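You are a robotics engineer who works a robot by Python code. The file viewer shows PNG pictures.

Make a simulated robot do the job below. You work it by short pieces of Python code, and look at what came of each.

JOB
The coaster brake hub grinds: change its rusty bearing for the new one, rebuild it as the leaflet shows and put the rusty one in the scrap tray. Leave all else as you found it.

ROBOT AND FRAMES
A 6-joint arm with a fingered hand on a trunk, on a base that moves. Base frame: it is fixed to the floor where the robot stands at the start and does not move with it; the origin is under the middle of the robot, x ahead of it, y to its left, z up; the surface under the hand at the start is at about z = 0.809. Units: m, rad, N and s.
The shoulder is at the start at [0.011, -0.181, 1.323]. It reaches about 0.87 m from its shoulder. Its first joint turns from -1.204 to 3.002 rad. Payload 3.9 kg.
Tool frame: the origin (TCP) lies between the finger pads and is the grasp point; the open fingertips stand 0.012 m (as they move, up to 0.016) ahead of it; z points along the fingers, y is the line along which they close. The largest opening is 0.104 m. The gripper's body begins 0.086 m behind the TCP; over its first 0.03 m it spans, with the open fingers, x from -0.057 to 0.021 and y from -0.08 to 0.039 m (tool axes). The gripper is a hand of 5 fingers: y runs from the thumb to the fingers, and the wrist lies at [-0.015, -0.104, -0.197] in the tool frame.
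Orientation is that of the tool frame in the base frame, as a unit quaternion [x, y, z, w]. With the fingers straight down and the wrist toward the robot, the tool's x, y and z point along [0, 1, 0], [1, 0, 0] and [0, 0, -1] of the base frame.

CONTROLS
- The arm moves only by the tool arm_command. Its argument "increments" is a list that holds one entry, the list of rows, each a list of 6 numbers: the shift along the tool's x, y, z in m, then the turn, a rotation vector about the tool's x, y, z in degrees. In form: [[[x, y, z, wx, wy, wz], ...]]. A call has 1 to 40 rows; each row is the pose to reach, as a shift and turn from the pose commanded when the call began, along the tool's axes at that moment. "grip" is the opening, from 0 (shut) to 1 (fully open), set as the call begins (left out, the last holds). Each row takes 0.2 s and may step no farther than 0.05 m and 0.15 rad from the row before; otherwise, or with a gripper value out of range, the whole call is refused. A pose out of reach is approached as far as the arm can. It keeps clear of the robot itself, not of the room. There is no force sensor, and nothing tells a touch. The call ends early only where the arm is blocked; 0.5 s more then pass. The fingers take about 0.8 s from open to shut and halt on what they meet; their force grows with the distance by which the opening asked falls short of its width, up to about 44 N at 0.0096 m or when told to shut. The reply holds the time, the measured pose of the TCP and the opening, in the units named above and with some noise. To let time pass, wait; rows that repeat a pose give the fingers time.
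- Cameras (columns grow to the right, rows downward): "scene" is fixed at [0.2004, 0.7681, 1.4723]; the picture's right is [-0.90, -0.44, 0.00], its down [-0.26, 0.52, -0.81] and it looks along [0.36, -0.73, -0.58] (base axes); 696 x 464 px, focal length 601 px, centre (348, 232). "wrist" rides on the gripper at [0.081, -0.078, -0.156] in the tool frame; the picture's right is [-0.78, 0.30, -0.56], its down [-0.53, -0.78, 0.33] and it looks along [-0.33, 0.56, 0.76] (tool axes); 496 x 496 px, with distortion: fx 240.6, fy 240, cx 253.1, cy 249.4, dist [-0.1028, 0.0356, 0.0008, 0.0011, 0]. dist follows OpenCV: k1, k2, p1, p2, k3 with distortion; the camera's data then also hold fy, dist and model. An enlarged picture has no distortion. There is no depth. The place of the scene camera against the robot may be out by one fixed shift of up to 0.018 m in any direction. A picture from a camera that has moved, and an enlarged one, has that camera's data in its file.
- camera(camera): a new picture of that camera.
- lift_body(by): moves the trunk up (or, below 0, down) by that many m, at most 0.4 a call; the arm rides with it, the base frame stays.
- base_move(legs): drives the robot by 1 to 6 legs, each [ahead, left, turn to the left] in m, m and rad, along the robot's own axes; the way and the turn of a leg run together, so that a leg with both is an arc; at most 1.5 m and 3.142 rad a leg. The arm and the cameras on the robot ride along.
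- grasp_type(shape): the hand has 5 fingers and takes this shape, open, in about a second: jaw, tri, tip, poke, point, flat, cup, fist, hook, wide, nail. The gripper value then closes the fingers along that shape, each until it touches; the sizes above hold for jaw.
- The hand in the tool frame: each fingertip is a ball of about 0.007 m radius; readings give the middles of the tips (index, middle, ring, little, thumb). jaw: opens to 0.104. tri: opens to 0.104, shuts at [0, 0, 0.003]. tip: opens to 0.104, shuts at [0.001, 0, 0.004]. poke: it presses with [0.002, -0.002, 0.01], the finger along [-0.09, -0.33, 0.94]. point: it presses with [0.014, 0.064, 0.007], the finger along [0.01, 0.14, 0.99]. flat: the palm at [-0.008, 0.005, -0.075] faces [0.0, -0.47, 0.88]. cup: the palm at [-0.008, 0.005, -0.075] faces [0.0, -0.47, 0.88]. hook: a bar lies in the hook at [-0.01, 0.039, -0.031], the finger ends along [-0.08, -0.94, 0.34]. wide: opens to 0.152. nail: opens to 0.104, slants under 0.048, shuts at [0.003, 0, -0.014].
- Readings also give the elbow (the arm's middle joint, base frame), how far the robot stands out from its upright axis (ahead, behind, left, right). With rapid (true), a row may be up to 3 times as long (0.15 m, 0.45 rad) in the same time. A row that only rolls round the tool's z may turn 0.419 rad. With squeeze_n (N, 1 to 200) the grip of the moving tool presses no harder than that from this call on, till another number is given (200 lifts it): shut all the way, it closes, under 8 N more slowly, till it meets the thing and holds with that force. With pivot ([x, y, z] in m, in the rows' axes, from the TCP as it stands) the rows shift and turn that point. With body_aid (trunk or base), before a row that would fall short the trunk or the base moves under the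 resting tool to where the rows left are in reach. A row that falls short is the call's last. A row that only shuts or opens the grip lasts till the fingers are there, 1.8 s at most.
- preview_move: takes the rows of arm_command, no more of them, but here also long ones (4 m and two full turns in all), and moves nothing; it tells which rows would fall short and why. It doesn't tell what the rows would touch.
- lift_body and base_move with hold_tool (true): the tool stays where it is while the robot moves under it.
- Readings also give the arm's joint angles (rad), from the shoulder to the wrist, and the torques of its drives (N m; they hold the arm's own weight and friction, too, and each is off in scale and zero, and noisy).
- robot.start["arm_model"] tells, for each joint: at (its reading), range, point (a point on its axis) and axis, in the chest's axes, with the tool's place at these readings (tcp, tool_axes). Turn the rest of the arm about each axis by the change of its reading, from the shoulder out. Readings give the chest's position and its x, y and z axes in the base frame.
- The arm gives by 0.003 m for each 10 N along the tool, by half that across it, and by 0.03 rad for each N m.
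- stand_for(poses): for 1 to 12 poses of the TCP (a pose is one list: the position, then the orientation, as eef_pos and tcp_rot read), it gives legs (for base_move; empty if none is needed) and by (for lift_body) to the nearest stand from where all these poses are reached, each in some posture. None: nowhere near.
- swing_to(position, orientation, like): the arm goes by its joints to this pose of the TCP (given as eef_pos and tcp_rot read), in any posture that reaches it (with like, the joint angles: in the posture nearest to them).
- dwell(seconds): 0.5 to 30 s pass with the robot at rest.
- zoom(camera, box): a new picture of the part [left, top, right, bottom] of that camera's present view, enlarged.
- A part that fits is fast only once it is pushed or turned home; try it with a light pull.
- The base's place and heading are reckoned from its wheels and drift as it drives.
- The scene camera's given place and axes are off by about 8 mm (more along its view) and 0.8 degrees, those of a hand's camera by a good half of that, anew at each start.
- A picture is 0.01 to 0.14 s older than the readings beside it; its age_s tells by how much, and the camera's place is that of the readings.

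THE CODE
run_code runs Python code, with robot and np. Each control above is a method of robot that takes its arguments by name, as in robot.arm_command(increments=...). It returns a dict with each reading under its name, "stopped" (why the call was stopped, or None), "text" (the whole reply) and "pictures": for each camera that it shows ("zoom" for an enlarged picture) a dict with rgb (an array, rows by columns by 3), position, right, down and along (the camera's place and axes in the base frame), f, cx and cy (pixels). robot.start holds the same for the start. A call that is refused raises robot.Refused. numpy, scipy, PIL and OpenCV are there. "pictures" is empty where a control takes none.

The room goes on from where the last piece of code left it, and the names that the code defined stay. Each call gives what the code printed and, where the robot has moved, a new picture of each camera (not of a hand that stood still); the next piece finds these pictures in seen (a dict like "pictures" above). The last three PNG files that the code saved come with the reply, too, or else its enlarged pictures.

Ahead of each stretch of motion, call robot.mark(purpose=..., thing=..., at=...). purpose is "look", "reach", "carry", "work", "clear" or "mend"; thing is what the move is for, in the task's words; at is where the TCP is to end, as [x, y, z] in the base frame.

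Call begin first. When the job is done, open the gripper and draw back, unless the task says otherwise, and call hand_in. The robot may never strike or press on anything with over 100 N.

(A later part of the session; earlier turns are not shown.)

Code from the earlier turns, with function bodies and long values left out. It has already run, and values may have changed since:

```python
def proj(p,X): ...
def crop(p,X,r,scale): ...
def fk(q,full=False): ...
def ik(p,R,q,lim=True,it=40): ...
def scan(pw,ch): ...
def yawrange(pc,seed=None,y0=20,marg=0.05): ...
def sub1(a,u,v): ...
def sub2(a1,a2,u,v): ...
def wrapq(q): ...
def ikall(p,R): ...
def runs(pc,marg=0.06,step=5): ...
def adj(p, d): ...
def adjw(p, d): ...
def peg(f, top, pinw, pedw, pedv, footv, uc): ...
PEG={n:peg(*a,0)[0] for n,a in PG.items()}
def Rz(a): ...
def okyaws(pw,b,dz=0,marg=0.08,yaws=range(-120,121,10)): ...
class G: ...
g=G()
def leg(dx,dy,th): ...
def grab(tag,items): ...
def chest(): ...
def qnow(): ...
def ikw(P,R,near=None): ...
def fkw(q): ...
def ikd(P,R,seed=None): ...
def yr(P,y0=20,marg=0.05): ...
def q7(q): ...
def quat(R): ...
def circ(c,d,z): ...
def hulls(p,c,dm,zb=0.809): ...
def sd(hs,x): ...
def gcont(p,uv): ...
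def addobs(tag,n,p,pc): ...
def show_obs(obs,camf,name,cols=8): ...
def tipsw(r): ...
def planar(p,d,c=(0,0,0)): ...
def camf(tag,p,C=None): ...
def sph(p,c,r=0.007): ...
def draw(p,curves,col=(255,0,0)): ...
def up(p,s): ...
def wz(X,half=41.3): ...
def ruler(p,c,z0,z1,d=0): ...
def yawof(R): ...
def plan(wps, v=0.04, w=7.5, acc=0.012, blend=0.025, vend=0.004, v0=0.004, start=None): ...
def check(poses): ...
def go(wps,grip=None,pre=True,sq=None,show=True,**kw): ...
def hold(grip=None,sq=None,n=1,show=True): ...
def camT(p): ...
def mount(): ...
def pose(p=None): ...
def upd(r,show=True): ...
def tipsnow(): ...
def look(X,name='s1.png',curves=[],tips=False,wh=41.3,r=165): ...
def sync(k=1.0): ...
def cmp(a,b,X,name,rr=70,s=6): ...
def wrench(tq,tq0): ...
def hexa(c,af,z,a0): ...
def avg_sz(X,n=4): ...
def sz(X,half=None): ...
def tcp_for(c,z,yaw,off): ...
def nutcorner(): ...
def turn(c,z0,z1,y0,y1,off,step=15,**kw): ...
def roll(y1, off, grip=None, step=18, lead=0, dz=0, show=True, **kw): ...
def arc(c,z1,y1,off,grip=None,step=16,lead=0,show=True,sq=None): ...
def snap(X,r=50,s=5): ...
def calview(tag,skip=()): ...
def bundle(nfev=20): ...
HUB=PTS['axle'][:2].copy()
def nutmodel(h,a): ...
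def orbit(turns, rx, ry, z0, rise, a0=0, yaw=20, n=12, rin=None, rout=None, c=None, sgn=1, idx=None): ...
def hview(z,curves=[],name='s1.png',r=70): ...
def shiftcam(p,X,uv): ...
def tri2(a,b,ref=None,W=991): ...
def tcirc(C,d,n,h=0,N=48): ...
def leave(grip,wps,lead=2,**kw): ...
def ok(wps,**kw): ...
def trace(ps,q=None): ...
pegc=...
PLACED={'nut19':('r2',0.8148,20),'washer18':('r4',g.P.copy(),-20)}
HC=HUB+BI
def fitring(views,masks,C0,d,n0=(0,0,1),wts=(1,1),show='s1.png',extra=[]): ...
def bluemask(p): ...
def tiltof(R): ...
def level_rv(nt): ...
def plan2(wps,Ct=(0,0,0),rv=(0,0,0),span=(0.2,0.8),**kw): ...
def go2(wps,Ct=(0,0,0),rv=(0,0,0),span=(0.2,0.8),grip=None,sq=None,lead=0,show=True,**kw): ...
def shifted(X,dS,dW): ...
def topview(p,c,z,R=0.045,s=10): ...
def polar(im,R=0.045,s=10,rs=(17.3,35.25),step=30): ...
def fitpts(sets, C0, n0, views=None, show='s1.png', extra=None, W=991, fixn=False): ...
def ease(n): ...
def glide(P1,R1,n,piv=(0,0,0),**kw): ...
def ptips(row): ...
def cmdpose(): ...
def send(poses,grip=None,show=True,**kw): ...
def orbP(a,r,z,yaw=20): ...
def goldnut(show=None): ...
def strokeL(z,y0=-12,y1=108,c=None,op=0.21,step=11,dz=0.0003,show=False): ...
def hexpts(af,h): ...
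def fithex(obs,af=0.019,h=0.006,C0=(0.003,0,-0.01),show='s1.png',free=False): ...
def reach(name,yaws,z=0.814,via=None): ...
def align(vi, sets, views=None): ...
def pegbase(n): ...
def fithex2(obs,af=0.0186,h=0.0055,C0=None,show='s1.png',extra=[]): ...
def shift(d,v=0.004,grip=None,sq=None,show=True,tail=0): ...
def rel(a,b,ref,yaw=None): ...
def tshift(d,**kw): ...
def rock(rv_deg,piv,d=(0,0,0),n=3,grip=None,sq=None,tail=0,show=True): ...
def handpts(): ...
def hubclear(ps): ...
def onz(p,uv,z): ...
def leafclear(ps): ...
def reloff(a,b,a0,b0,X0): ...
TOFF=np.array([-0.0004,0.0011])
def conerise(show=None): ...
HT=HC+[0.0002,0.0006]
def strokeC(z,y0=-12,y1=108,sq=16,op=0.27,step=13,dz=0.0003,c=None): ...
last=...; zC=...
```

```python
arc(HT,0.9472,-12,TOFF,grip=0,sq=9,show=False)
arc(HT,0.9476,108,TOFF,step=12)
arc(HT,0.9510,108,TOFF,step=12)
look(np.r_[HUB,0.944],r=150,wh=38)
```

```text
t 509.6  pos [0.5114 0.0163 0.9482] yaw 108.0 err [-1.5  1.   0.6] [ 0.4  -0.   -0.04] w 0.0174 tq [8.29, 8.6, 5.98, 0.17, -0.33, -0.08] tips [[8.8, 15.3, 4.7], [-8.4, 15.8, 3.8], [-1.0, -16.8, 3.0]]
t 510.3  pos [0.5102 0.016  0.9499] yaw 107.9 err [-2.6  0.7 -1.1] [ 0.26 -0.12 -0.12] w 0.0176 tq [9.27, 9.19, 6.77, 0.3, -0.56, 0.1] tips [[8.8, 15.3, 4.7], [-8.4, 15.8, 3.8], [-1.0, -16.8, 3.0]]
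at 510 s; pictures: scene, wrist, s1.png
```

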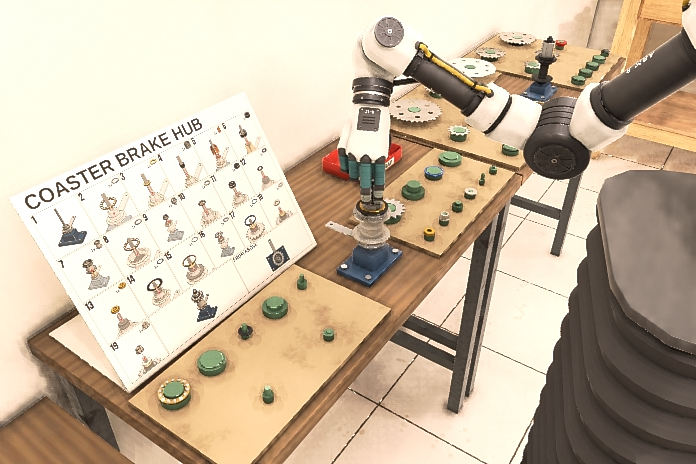

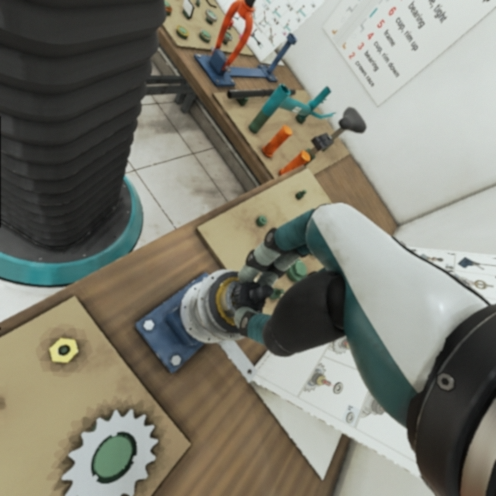

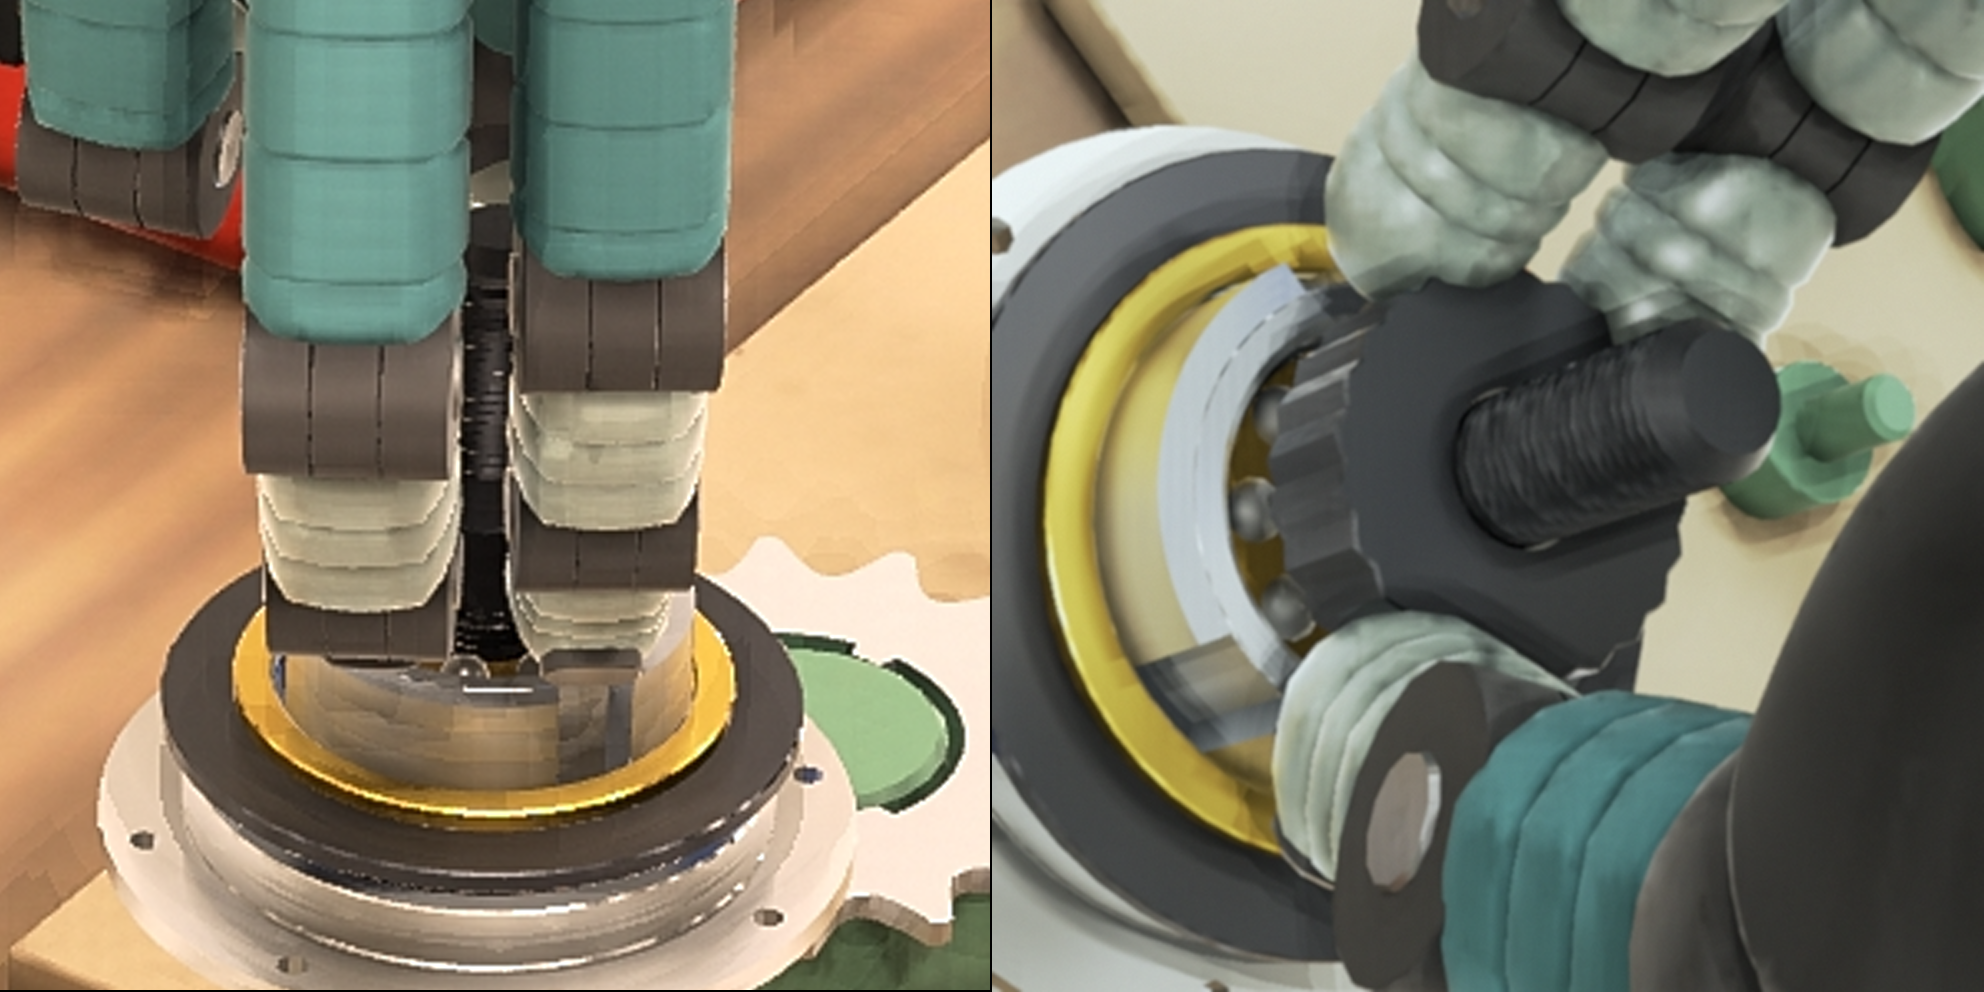

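```python
arc(HT,0.9474,-12,TOFF,grip=0.27,lead=2,step=20)
print(conerise())
hold(0,9,show=False)
arc(HT,0.9478,100,TOFF,step=12)
arc(HT+[-0.001,0.0005],0.9520,108,TOFF,step=4)
look(np.r_[HUB,0.944],r=150,wh=38)
```

```text
t 513.4  pos [0.5112 0.0173 0.9478] yaw -12.3 err [-0.8  0.2  0.4] [ 0.05 -0.27 -0.29] w 0.0289 tq [7.15, -0.71, 6.74, -0.94, 0.75, -0.12] tips [[9.1, 20.9, 4.0], [-8.6, 20.7, 3.5], [0.2, -22.2, 3.2]]
3.71
t 517.6  pos [0.5096 0.0168 0.9473] yaw 100.0 err [-3.1  1.5 -0.5] [0.02 0.02 0.04] w 0.0178 tq [8.62, 9.37, 5.92, 0.3, -0.48, -0.06] tips [[9.4, 14.6, 3.9], [-9.2, 16.1, 4.0], [-0.3, -16.8, 2.9]]
t 518.4  pos [0.5101 0.0163 0.951 ] yaw 107.8 err [-1.8  0.6 -1. ] [ 0.53 -0.28 -0.24] w 0.0184 tq [10.06, 8.2, 6.55, 0.43, -0.31, 0.03] tips [[9.4, 14.6, 3.9], [-9.2, 16.1, 4.0], [-0.3, -16.8, 2.9]]
at 518 s; pictures: scene, wrist, s1.png
```

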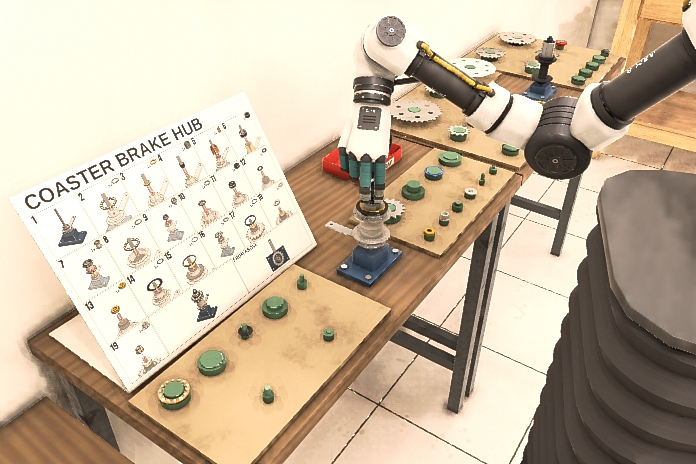

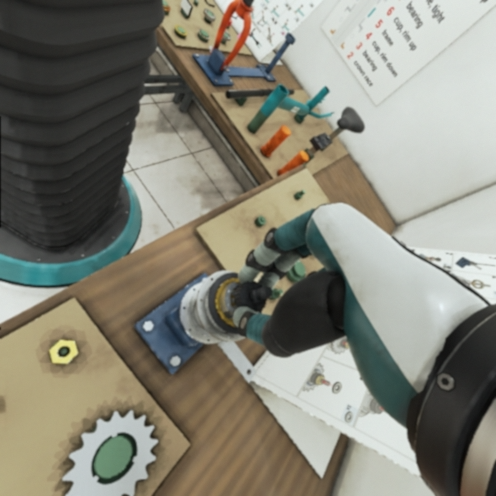

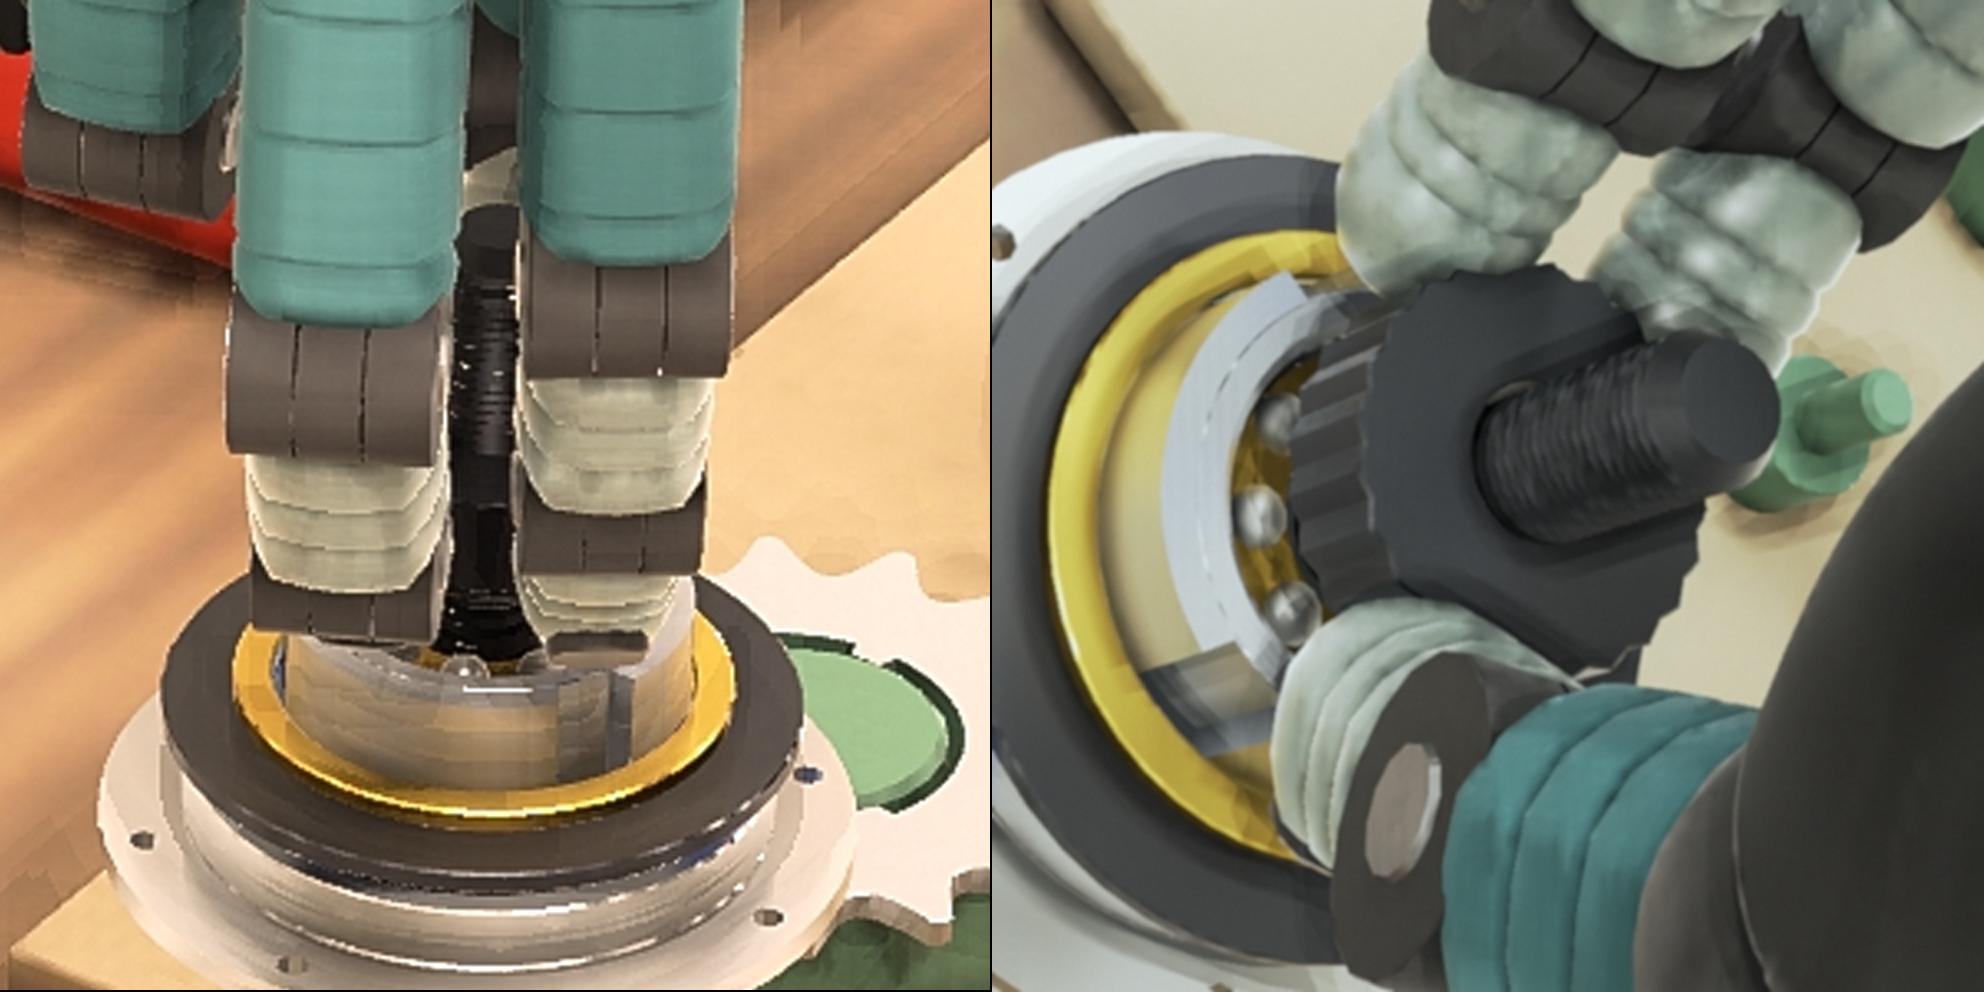

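```python
robot.mark(purpose="carry",thing="cone",at=[float(PEG['L3'][0]),float(PEG['L3'][1]),0.835])
cc=HT+[-0.0016,0.0008]
go([(*tcp_for(cc,0.960,106,TOFF),106,0.005),(*tcp_for(cc,0.997,75,TOFF),75,0.008)],v=0.03,w=7.5,blend=0.004,v0=0.002)
look(np.r_[HUB,0.962],r=210,wh=50)
```

```text
t 522.3  pos [0.5097 0.016  0.9975] yaw 74.9 err [-1.  -0.3  0.5] [ 0.15  0.   -0.1 ] w 0.019 tq [8.55, 8.65, 5.92, -0.04, 0.66, -0.14] tips [[9.4, 14.6, 3.9], [-8.2, 16.0, 4.1], [0.8, -18.3, 3.6]]
at 522 s; pictures: scene, wrist, s1.png
```

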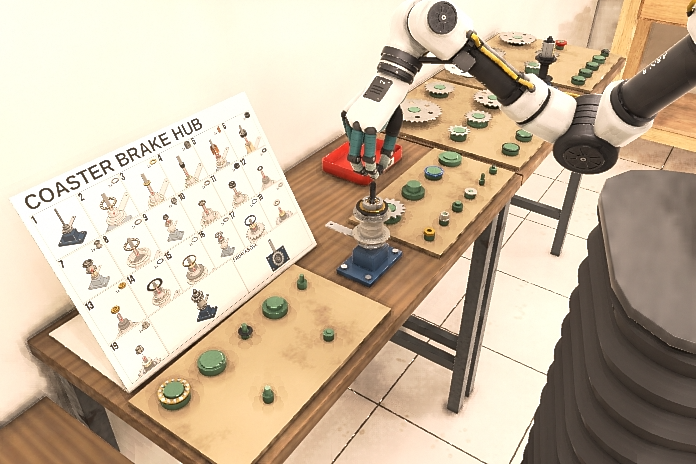

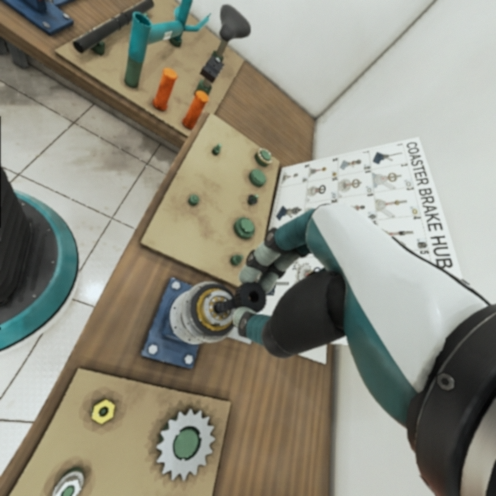

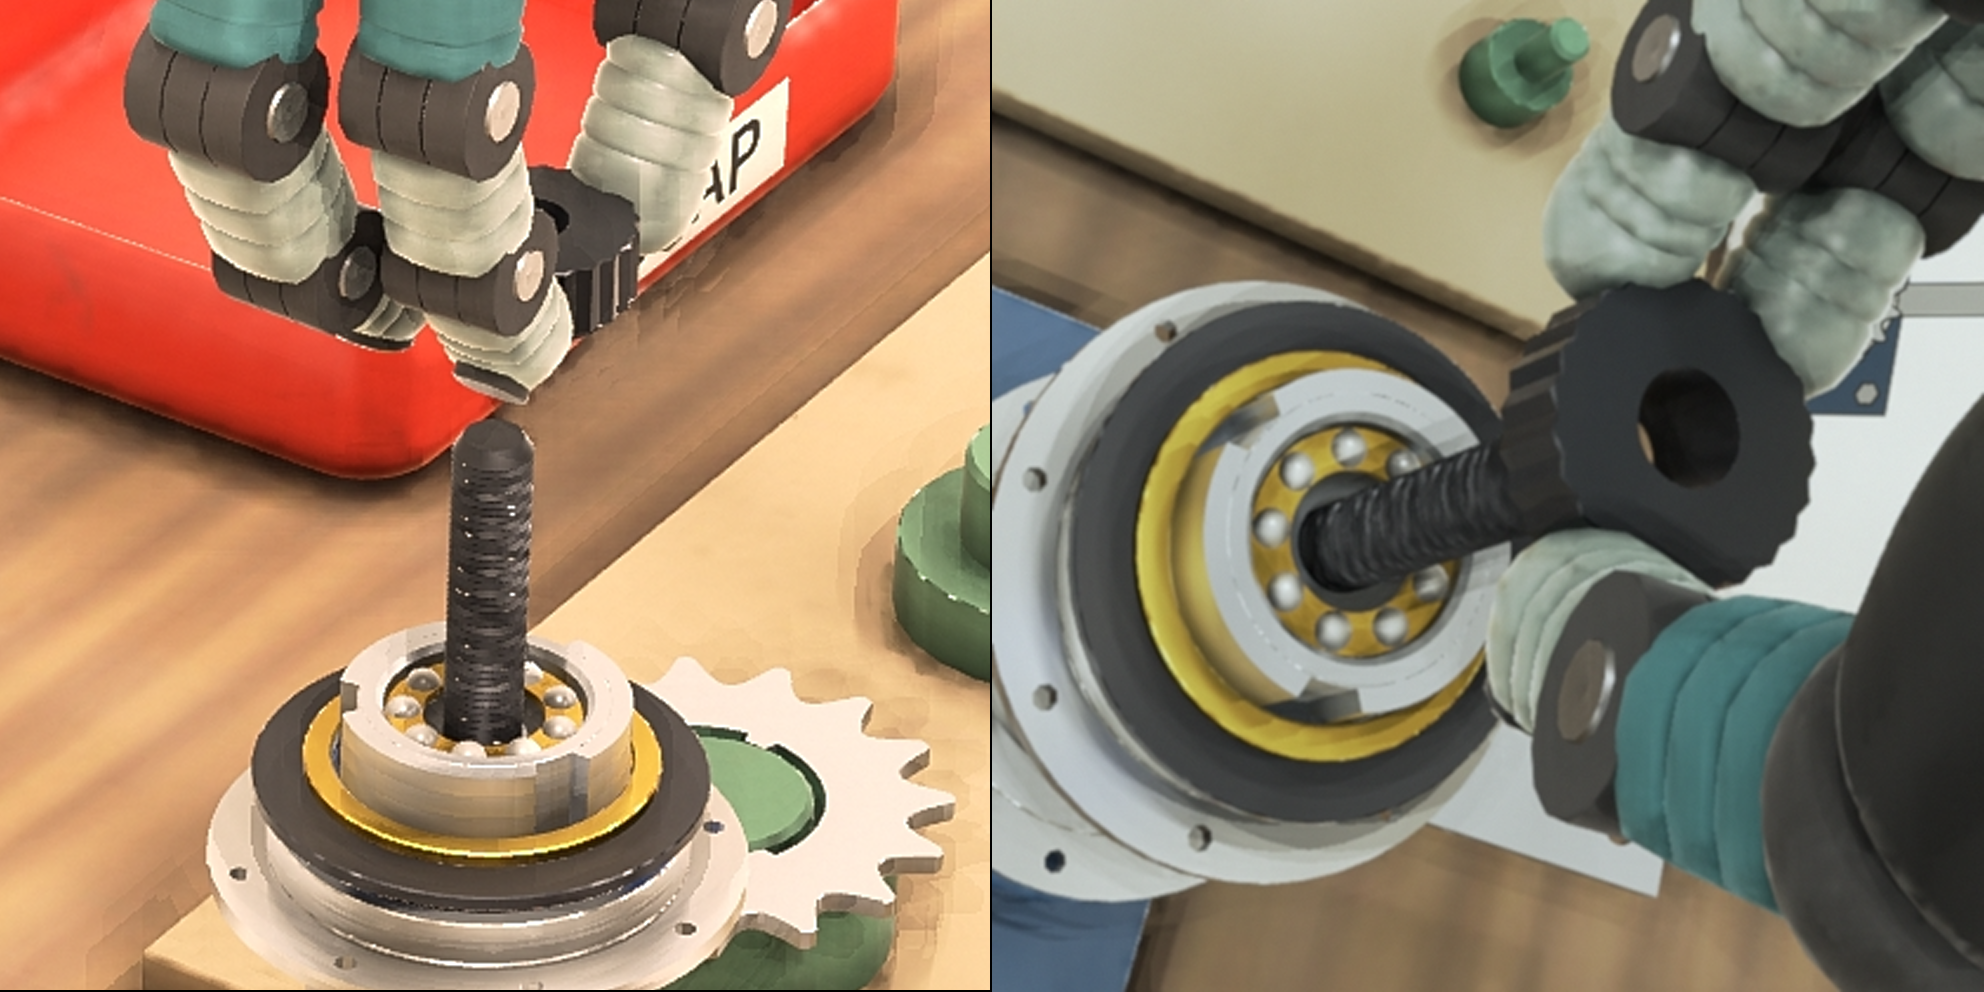

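```python
align(0,[(circ(HUB,0.007,0.970),[(468,437),(494,420),(520,440),(495,452)])])
X,res,_,_=tri2((525,219),(1689,427));Ct=(X-g.mP)@g.mR;print(Ct*1e3,res)
Cc=np.array([0.0003,0.0003,Ct[2]]) if abs(Ct[0])<0.003 and abs(Ct[1])<0.003 else Ct
pg=PEG['L3']
wps=[(0.545,0.10,1.0,70),(pg[0]-0.004,pg[1]-0.005,0.91,68),(pg[0],pg[1],0.8535,68,0.02)]
ps=plan2(wps,Cc,(0,0,0),v=0.04);ps2=plan2(wps+[(pg[0],pg[1],0.834,68)],Cc,(0,0,0),v=0.04)
print(len(ps),check(ps2),hubclear(ps[3:]),leafclear(ps2))
if not check(ps2) and leafclear(ps2)>5:
    go2(wps,Cc,(0,0,0),v=0.04)
    look(np.r_[pg[:2],0.838],curves=pegc('L3'),r=170,wh=38)
```

```text
view 0 shift px [-1.9 -0.8] rms 2.3
[-1.4056 -0.7295 -0.1701] [0.07 0.07]
13 None 59 21
t 525.5  pos [0.6009 0.2747 0.854 ] yaw 68.2 err [-2.5  1.9  0.7] [ 0.07 -0.03  0.18] w 0.019 tq [12.61, -5.19, 8.14, -0.06, 0.53, -0.12] tips [[9.4, 14.0, 4.3], [-8.2, 16.0, 4.1], [0.8, -18.3, 3.6]]
at 526 s; pictures: scene, wrist, s1.png
```

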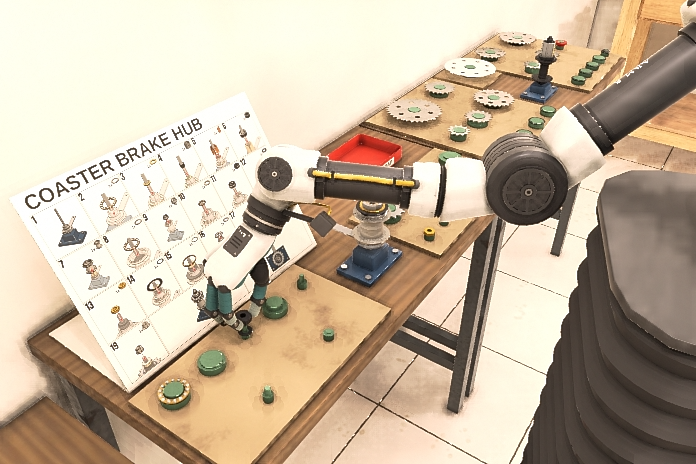

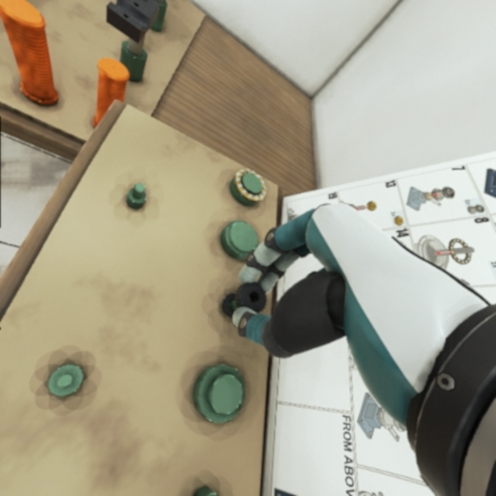

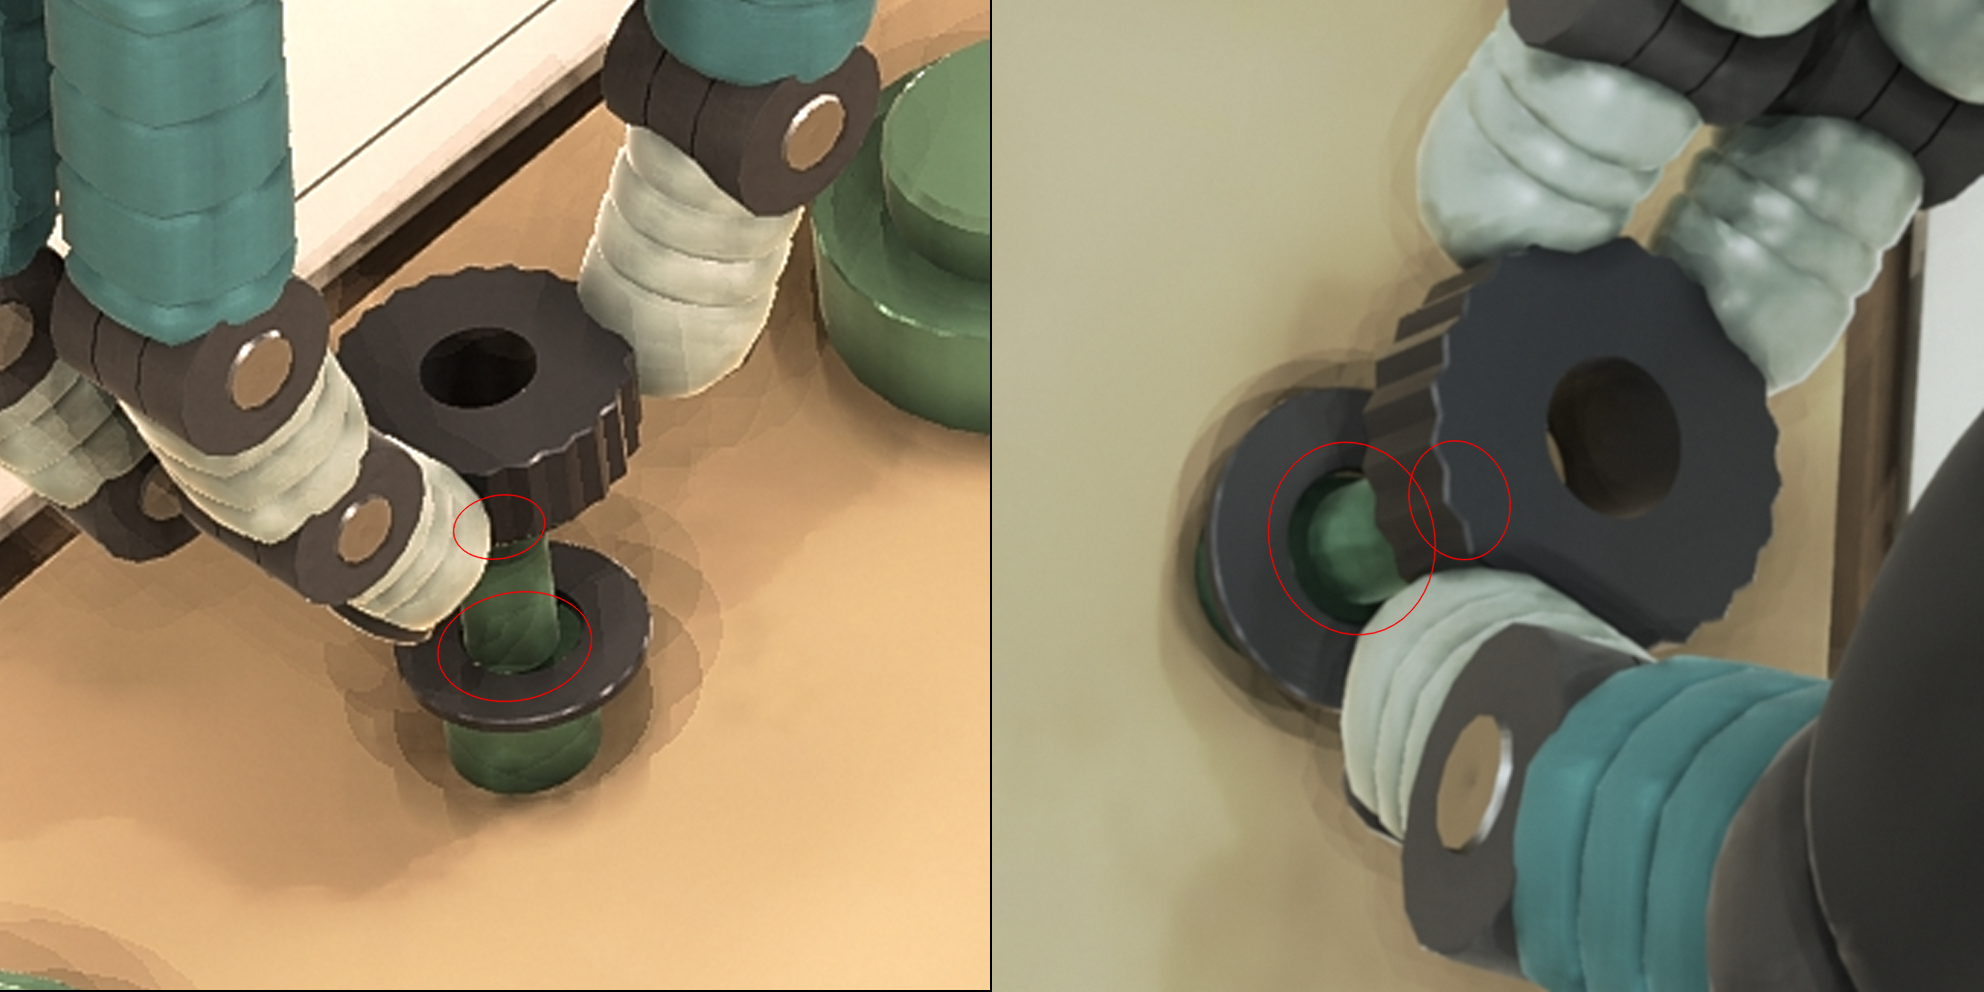

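```python
pb=circ(pg[:2],0.0079,0.8198)
align(0,[(pb,[(463,643),(478,666),(510,672),(545,660),(558,637)])])
align(1,[(pb,[(1307,540),(1315,505),(1320,578),(1350,600),(1345,484)])])
sets=[(0,0.0097,0,[(420,372),(445,339),(485,327),(525,338),(537,364),(512,396),(470,408),(432,397)]),
      (1,0.0097,0,[(1547,425),(1565,375),(1607,356),(1655,378),(1681,440),(1667,495),(1625,519),(1575,497)]),
      (0,0.0255,0,[(347,338),(400,290),(470,268),(545,272),(625,345),(628,385),(590,432),(530,462),(470,474)]),
      (1,0.0255,0,[(1438,400),(1445,470),(1468,540),(1450,330),(1500,258),(1620,240),(1775,420),(1775,510),(1730,610),(1680,642)])]
C,n,e=fitpts(sets,np.r_[pg[:2],0.8535],(0,0,1),extra=[(0.0097,0),(0.0255,0),(0.0255,-0.009),(0.0097,-0.0145)]);print((C-pg)*1e3,n,e,(C-n*0.014-pg)*1e3)
```

```text
view 0 shift px [-4.  -6.3] rms 1.1
view 1 shift px [4.6 4.1] rms 0.9
[-0.7276  0.6098 18.8445] [0.0217 0.0037 0.9998] 0.19116803405402472 [-1.0313  0.5584  4.8479]
at 526 s; pictures: s1.png
```

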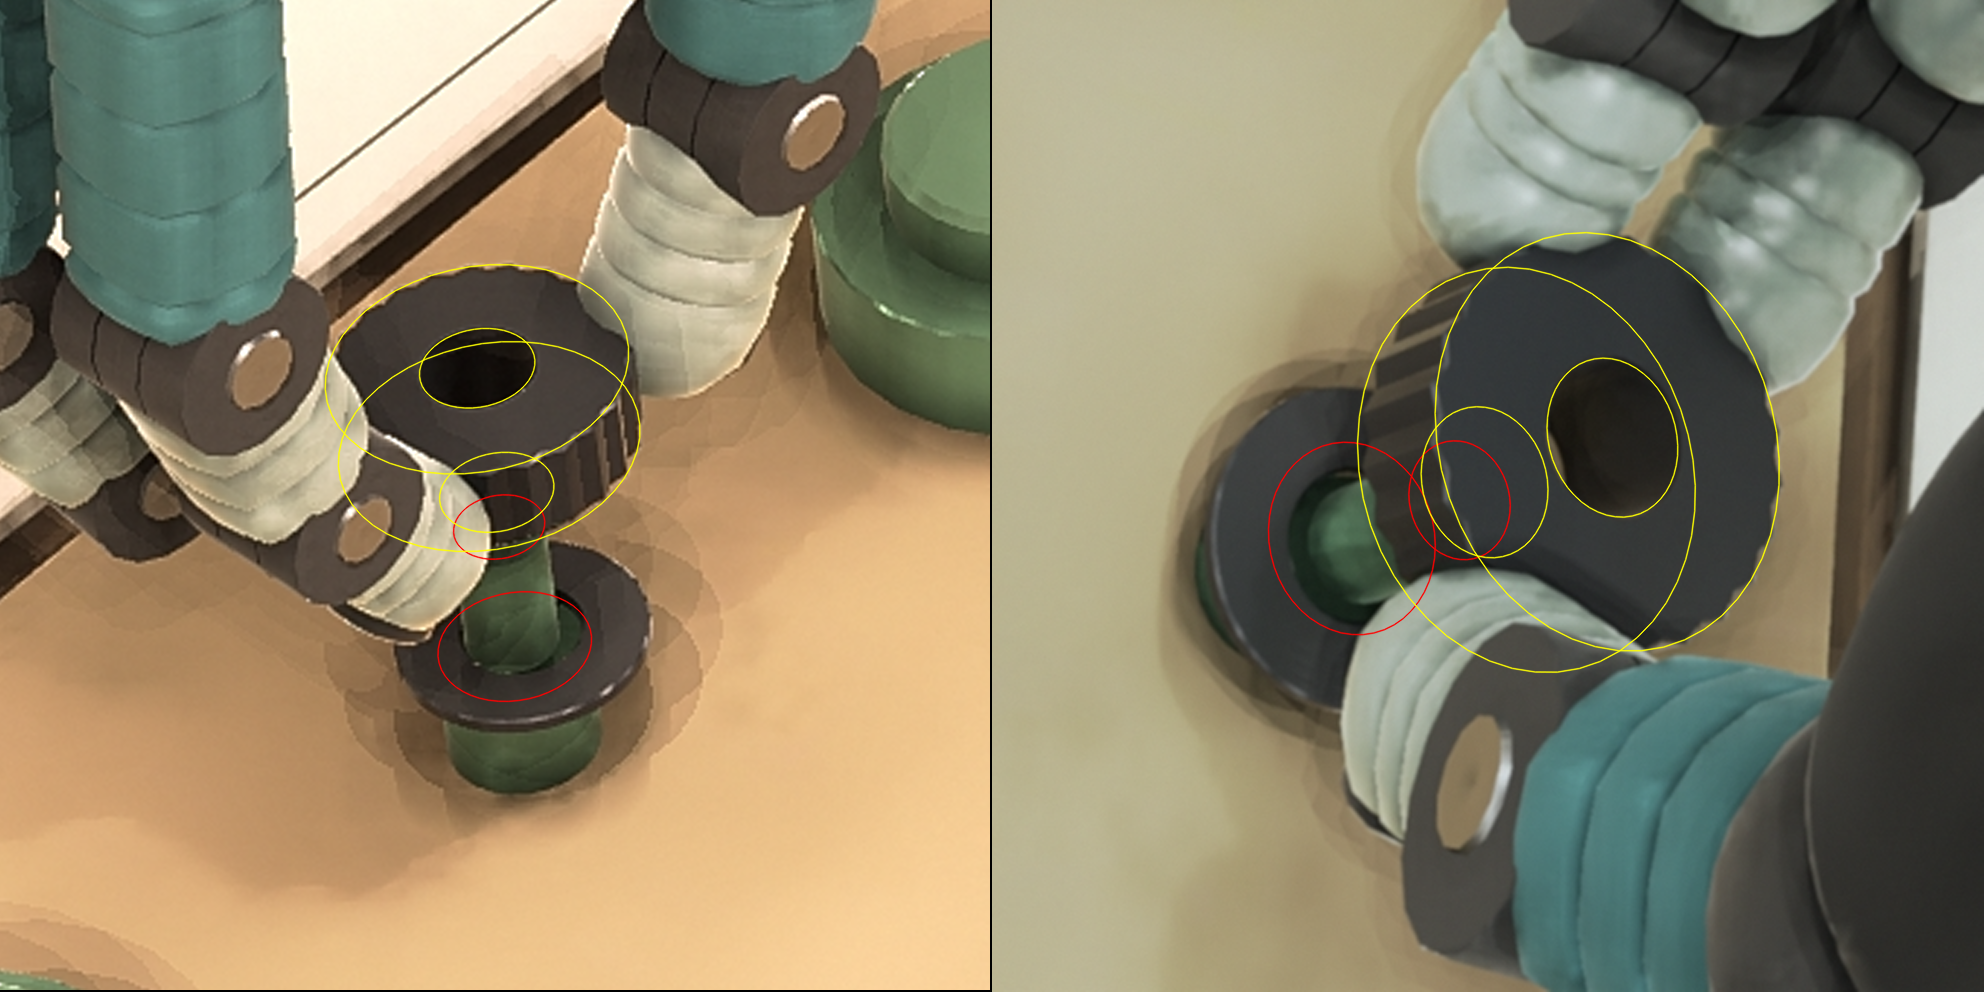

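```python
d=np.array([0.0009,-0.0006,0])
send([(g.P+d*min(1,h/0.003)-[0,0,h],g.R) for h in (0.0015,0.004,0.0065,0.009,0.012,0.015,0.0175,0.0192)])
look(np.r_[pg[:2],0.830],r=170,wh=38,curves=[circ(pg[:2],0.0255,0.8333)])
```

```text
t 527.4  pos [0.6017 0.2739 0.8357] yaw 68.2 err [-2.6  1.6  1.6] [0.01 0.09 0.2 ] w 0.0195 tq [12.85, -3.39, 6.93, -0.08, 0.97, -0.18] tips [[7.9, 15.0, 3.3], [-7.9, 15.9, 2.9], [-0.1, -18.0, 3.2]]
at 527 s; pictures: scene, wrist, s1.png
```

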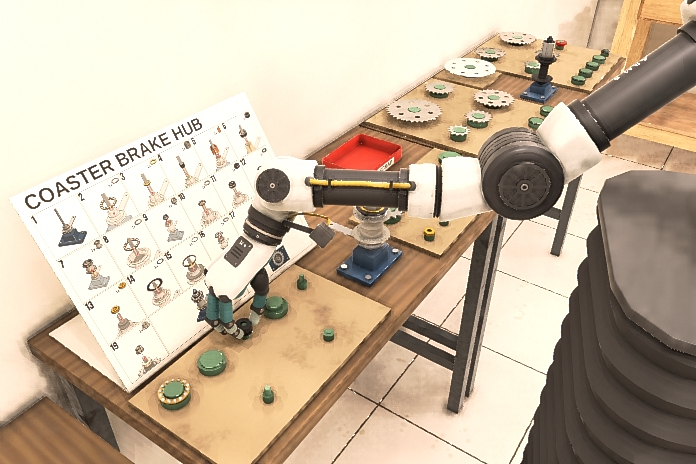

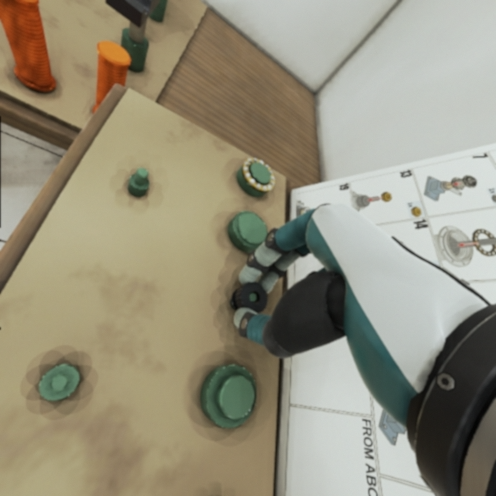

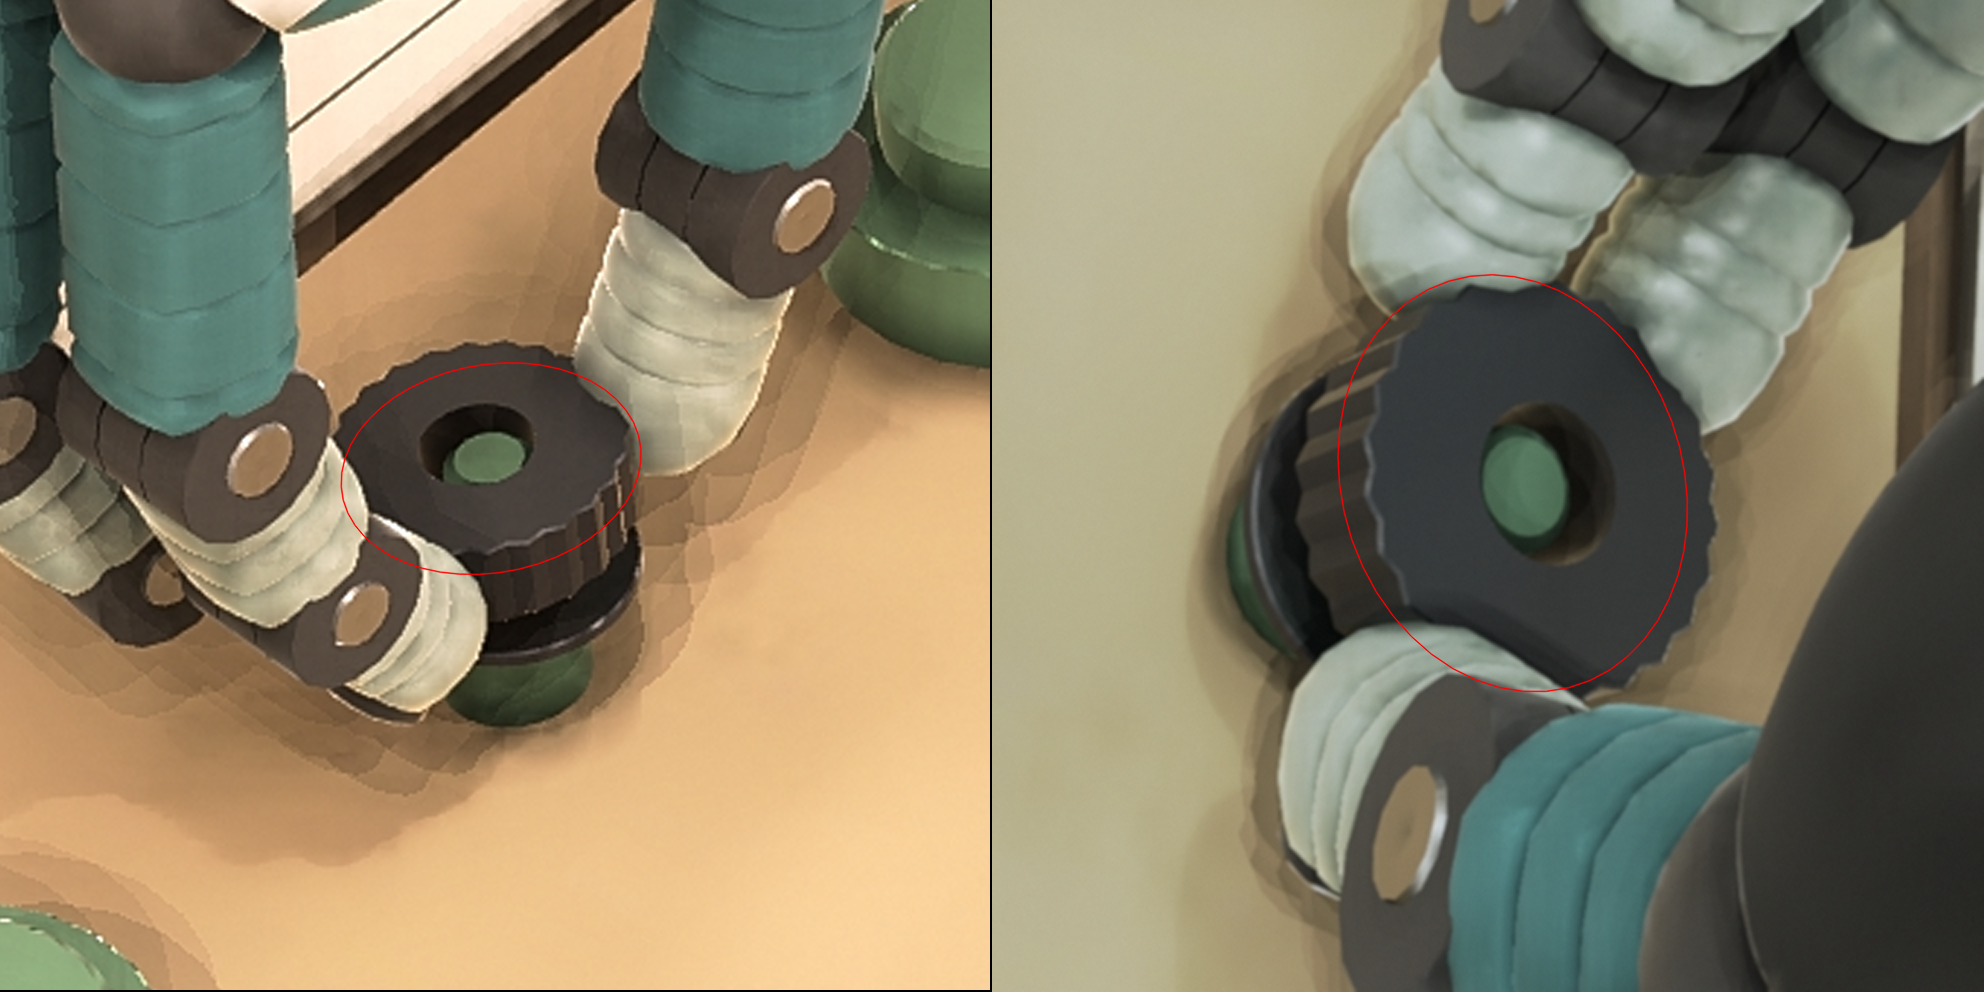

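```python
PLACED['cone11']=('L3',g.P.copy(),68,g.R.copy())
robot.mark(purpose="clear",thing="cone",at=[0.55,0.10,0.995])
hold(0.29)
look(np.r_[pg[:2],0.830],name='s2.png',r=170,wh=38,curves=[circ(pg[:2],0.0255,0.8333)])
wps=[(g.P[0]-0.002,g.P[1]-0.002,0.90,68),(0.55,0.10,1.0,45),(HUB[0],HUB[1],0.995,20)]
robot.mark(purpose="reach",thing="spacer",at=[float(HUB[0]),float(HUB[1]),0.92])
go(wps,v=0.045,w=9)
upd(robot.grasp_type(shape='nail'))
look(np.r_[HUB,0.925],r=120,wh=36,curves=[circ(HUB,0.0346,0.934),circ(HUB,0.042,0.925),circ(HUB,0.053,0.9235)])
```

```text
t 529.4  pos [0.6015 0.2734 0.8339] yaw 68.1 err [-2.9  1.1 -0.3] [0.01 0.08 0.06] w 0.0296 tq [12.84, -5.16, 7.51, -0.06, 0.5, -0.08] tips [[9.4, 21.9, 4.0], [-8.5, 22.2, 2.8], [-1.4, -23.3, 3.5]]
t 532.2  pos [0.5124 0.0185 0.9966] yaw 20.0 err [-0.1  1.5  1.6] [ 0.12  0.24 -0.03] w 0.0296 tq [7.32, 4.77, 6.43, -0.42, 0.81, -0.02] tips [[9.4, 21.9, 4.0], [-8.5, 22.2, 2.8], [-1.4, -23.3, 3.5]]
t 533.1  pos [0.5125 0.0183 0.997 ] yaw 20.0 err [-0.   1.3  2. ] [0.09 0.24 0.02] w 0.0994 tq [7.07, 3.96, 6.26, -0.47, 0.86, -0.08] tips [[-1.0, 58.1, 2.3], [-8.7, -3.5, -45.3], [0.1, -58.8, 2.2]]
at 533 s; pictures: scene, wrist, s2.png, s1.png
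```

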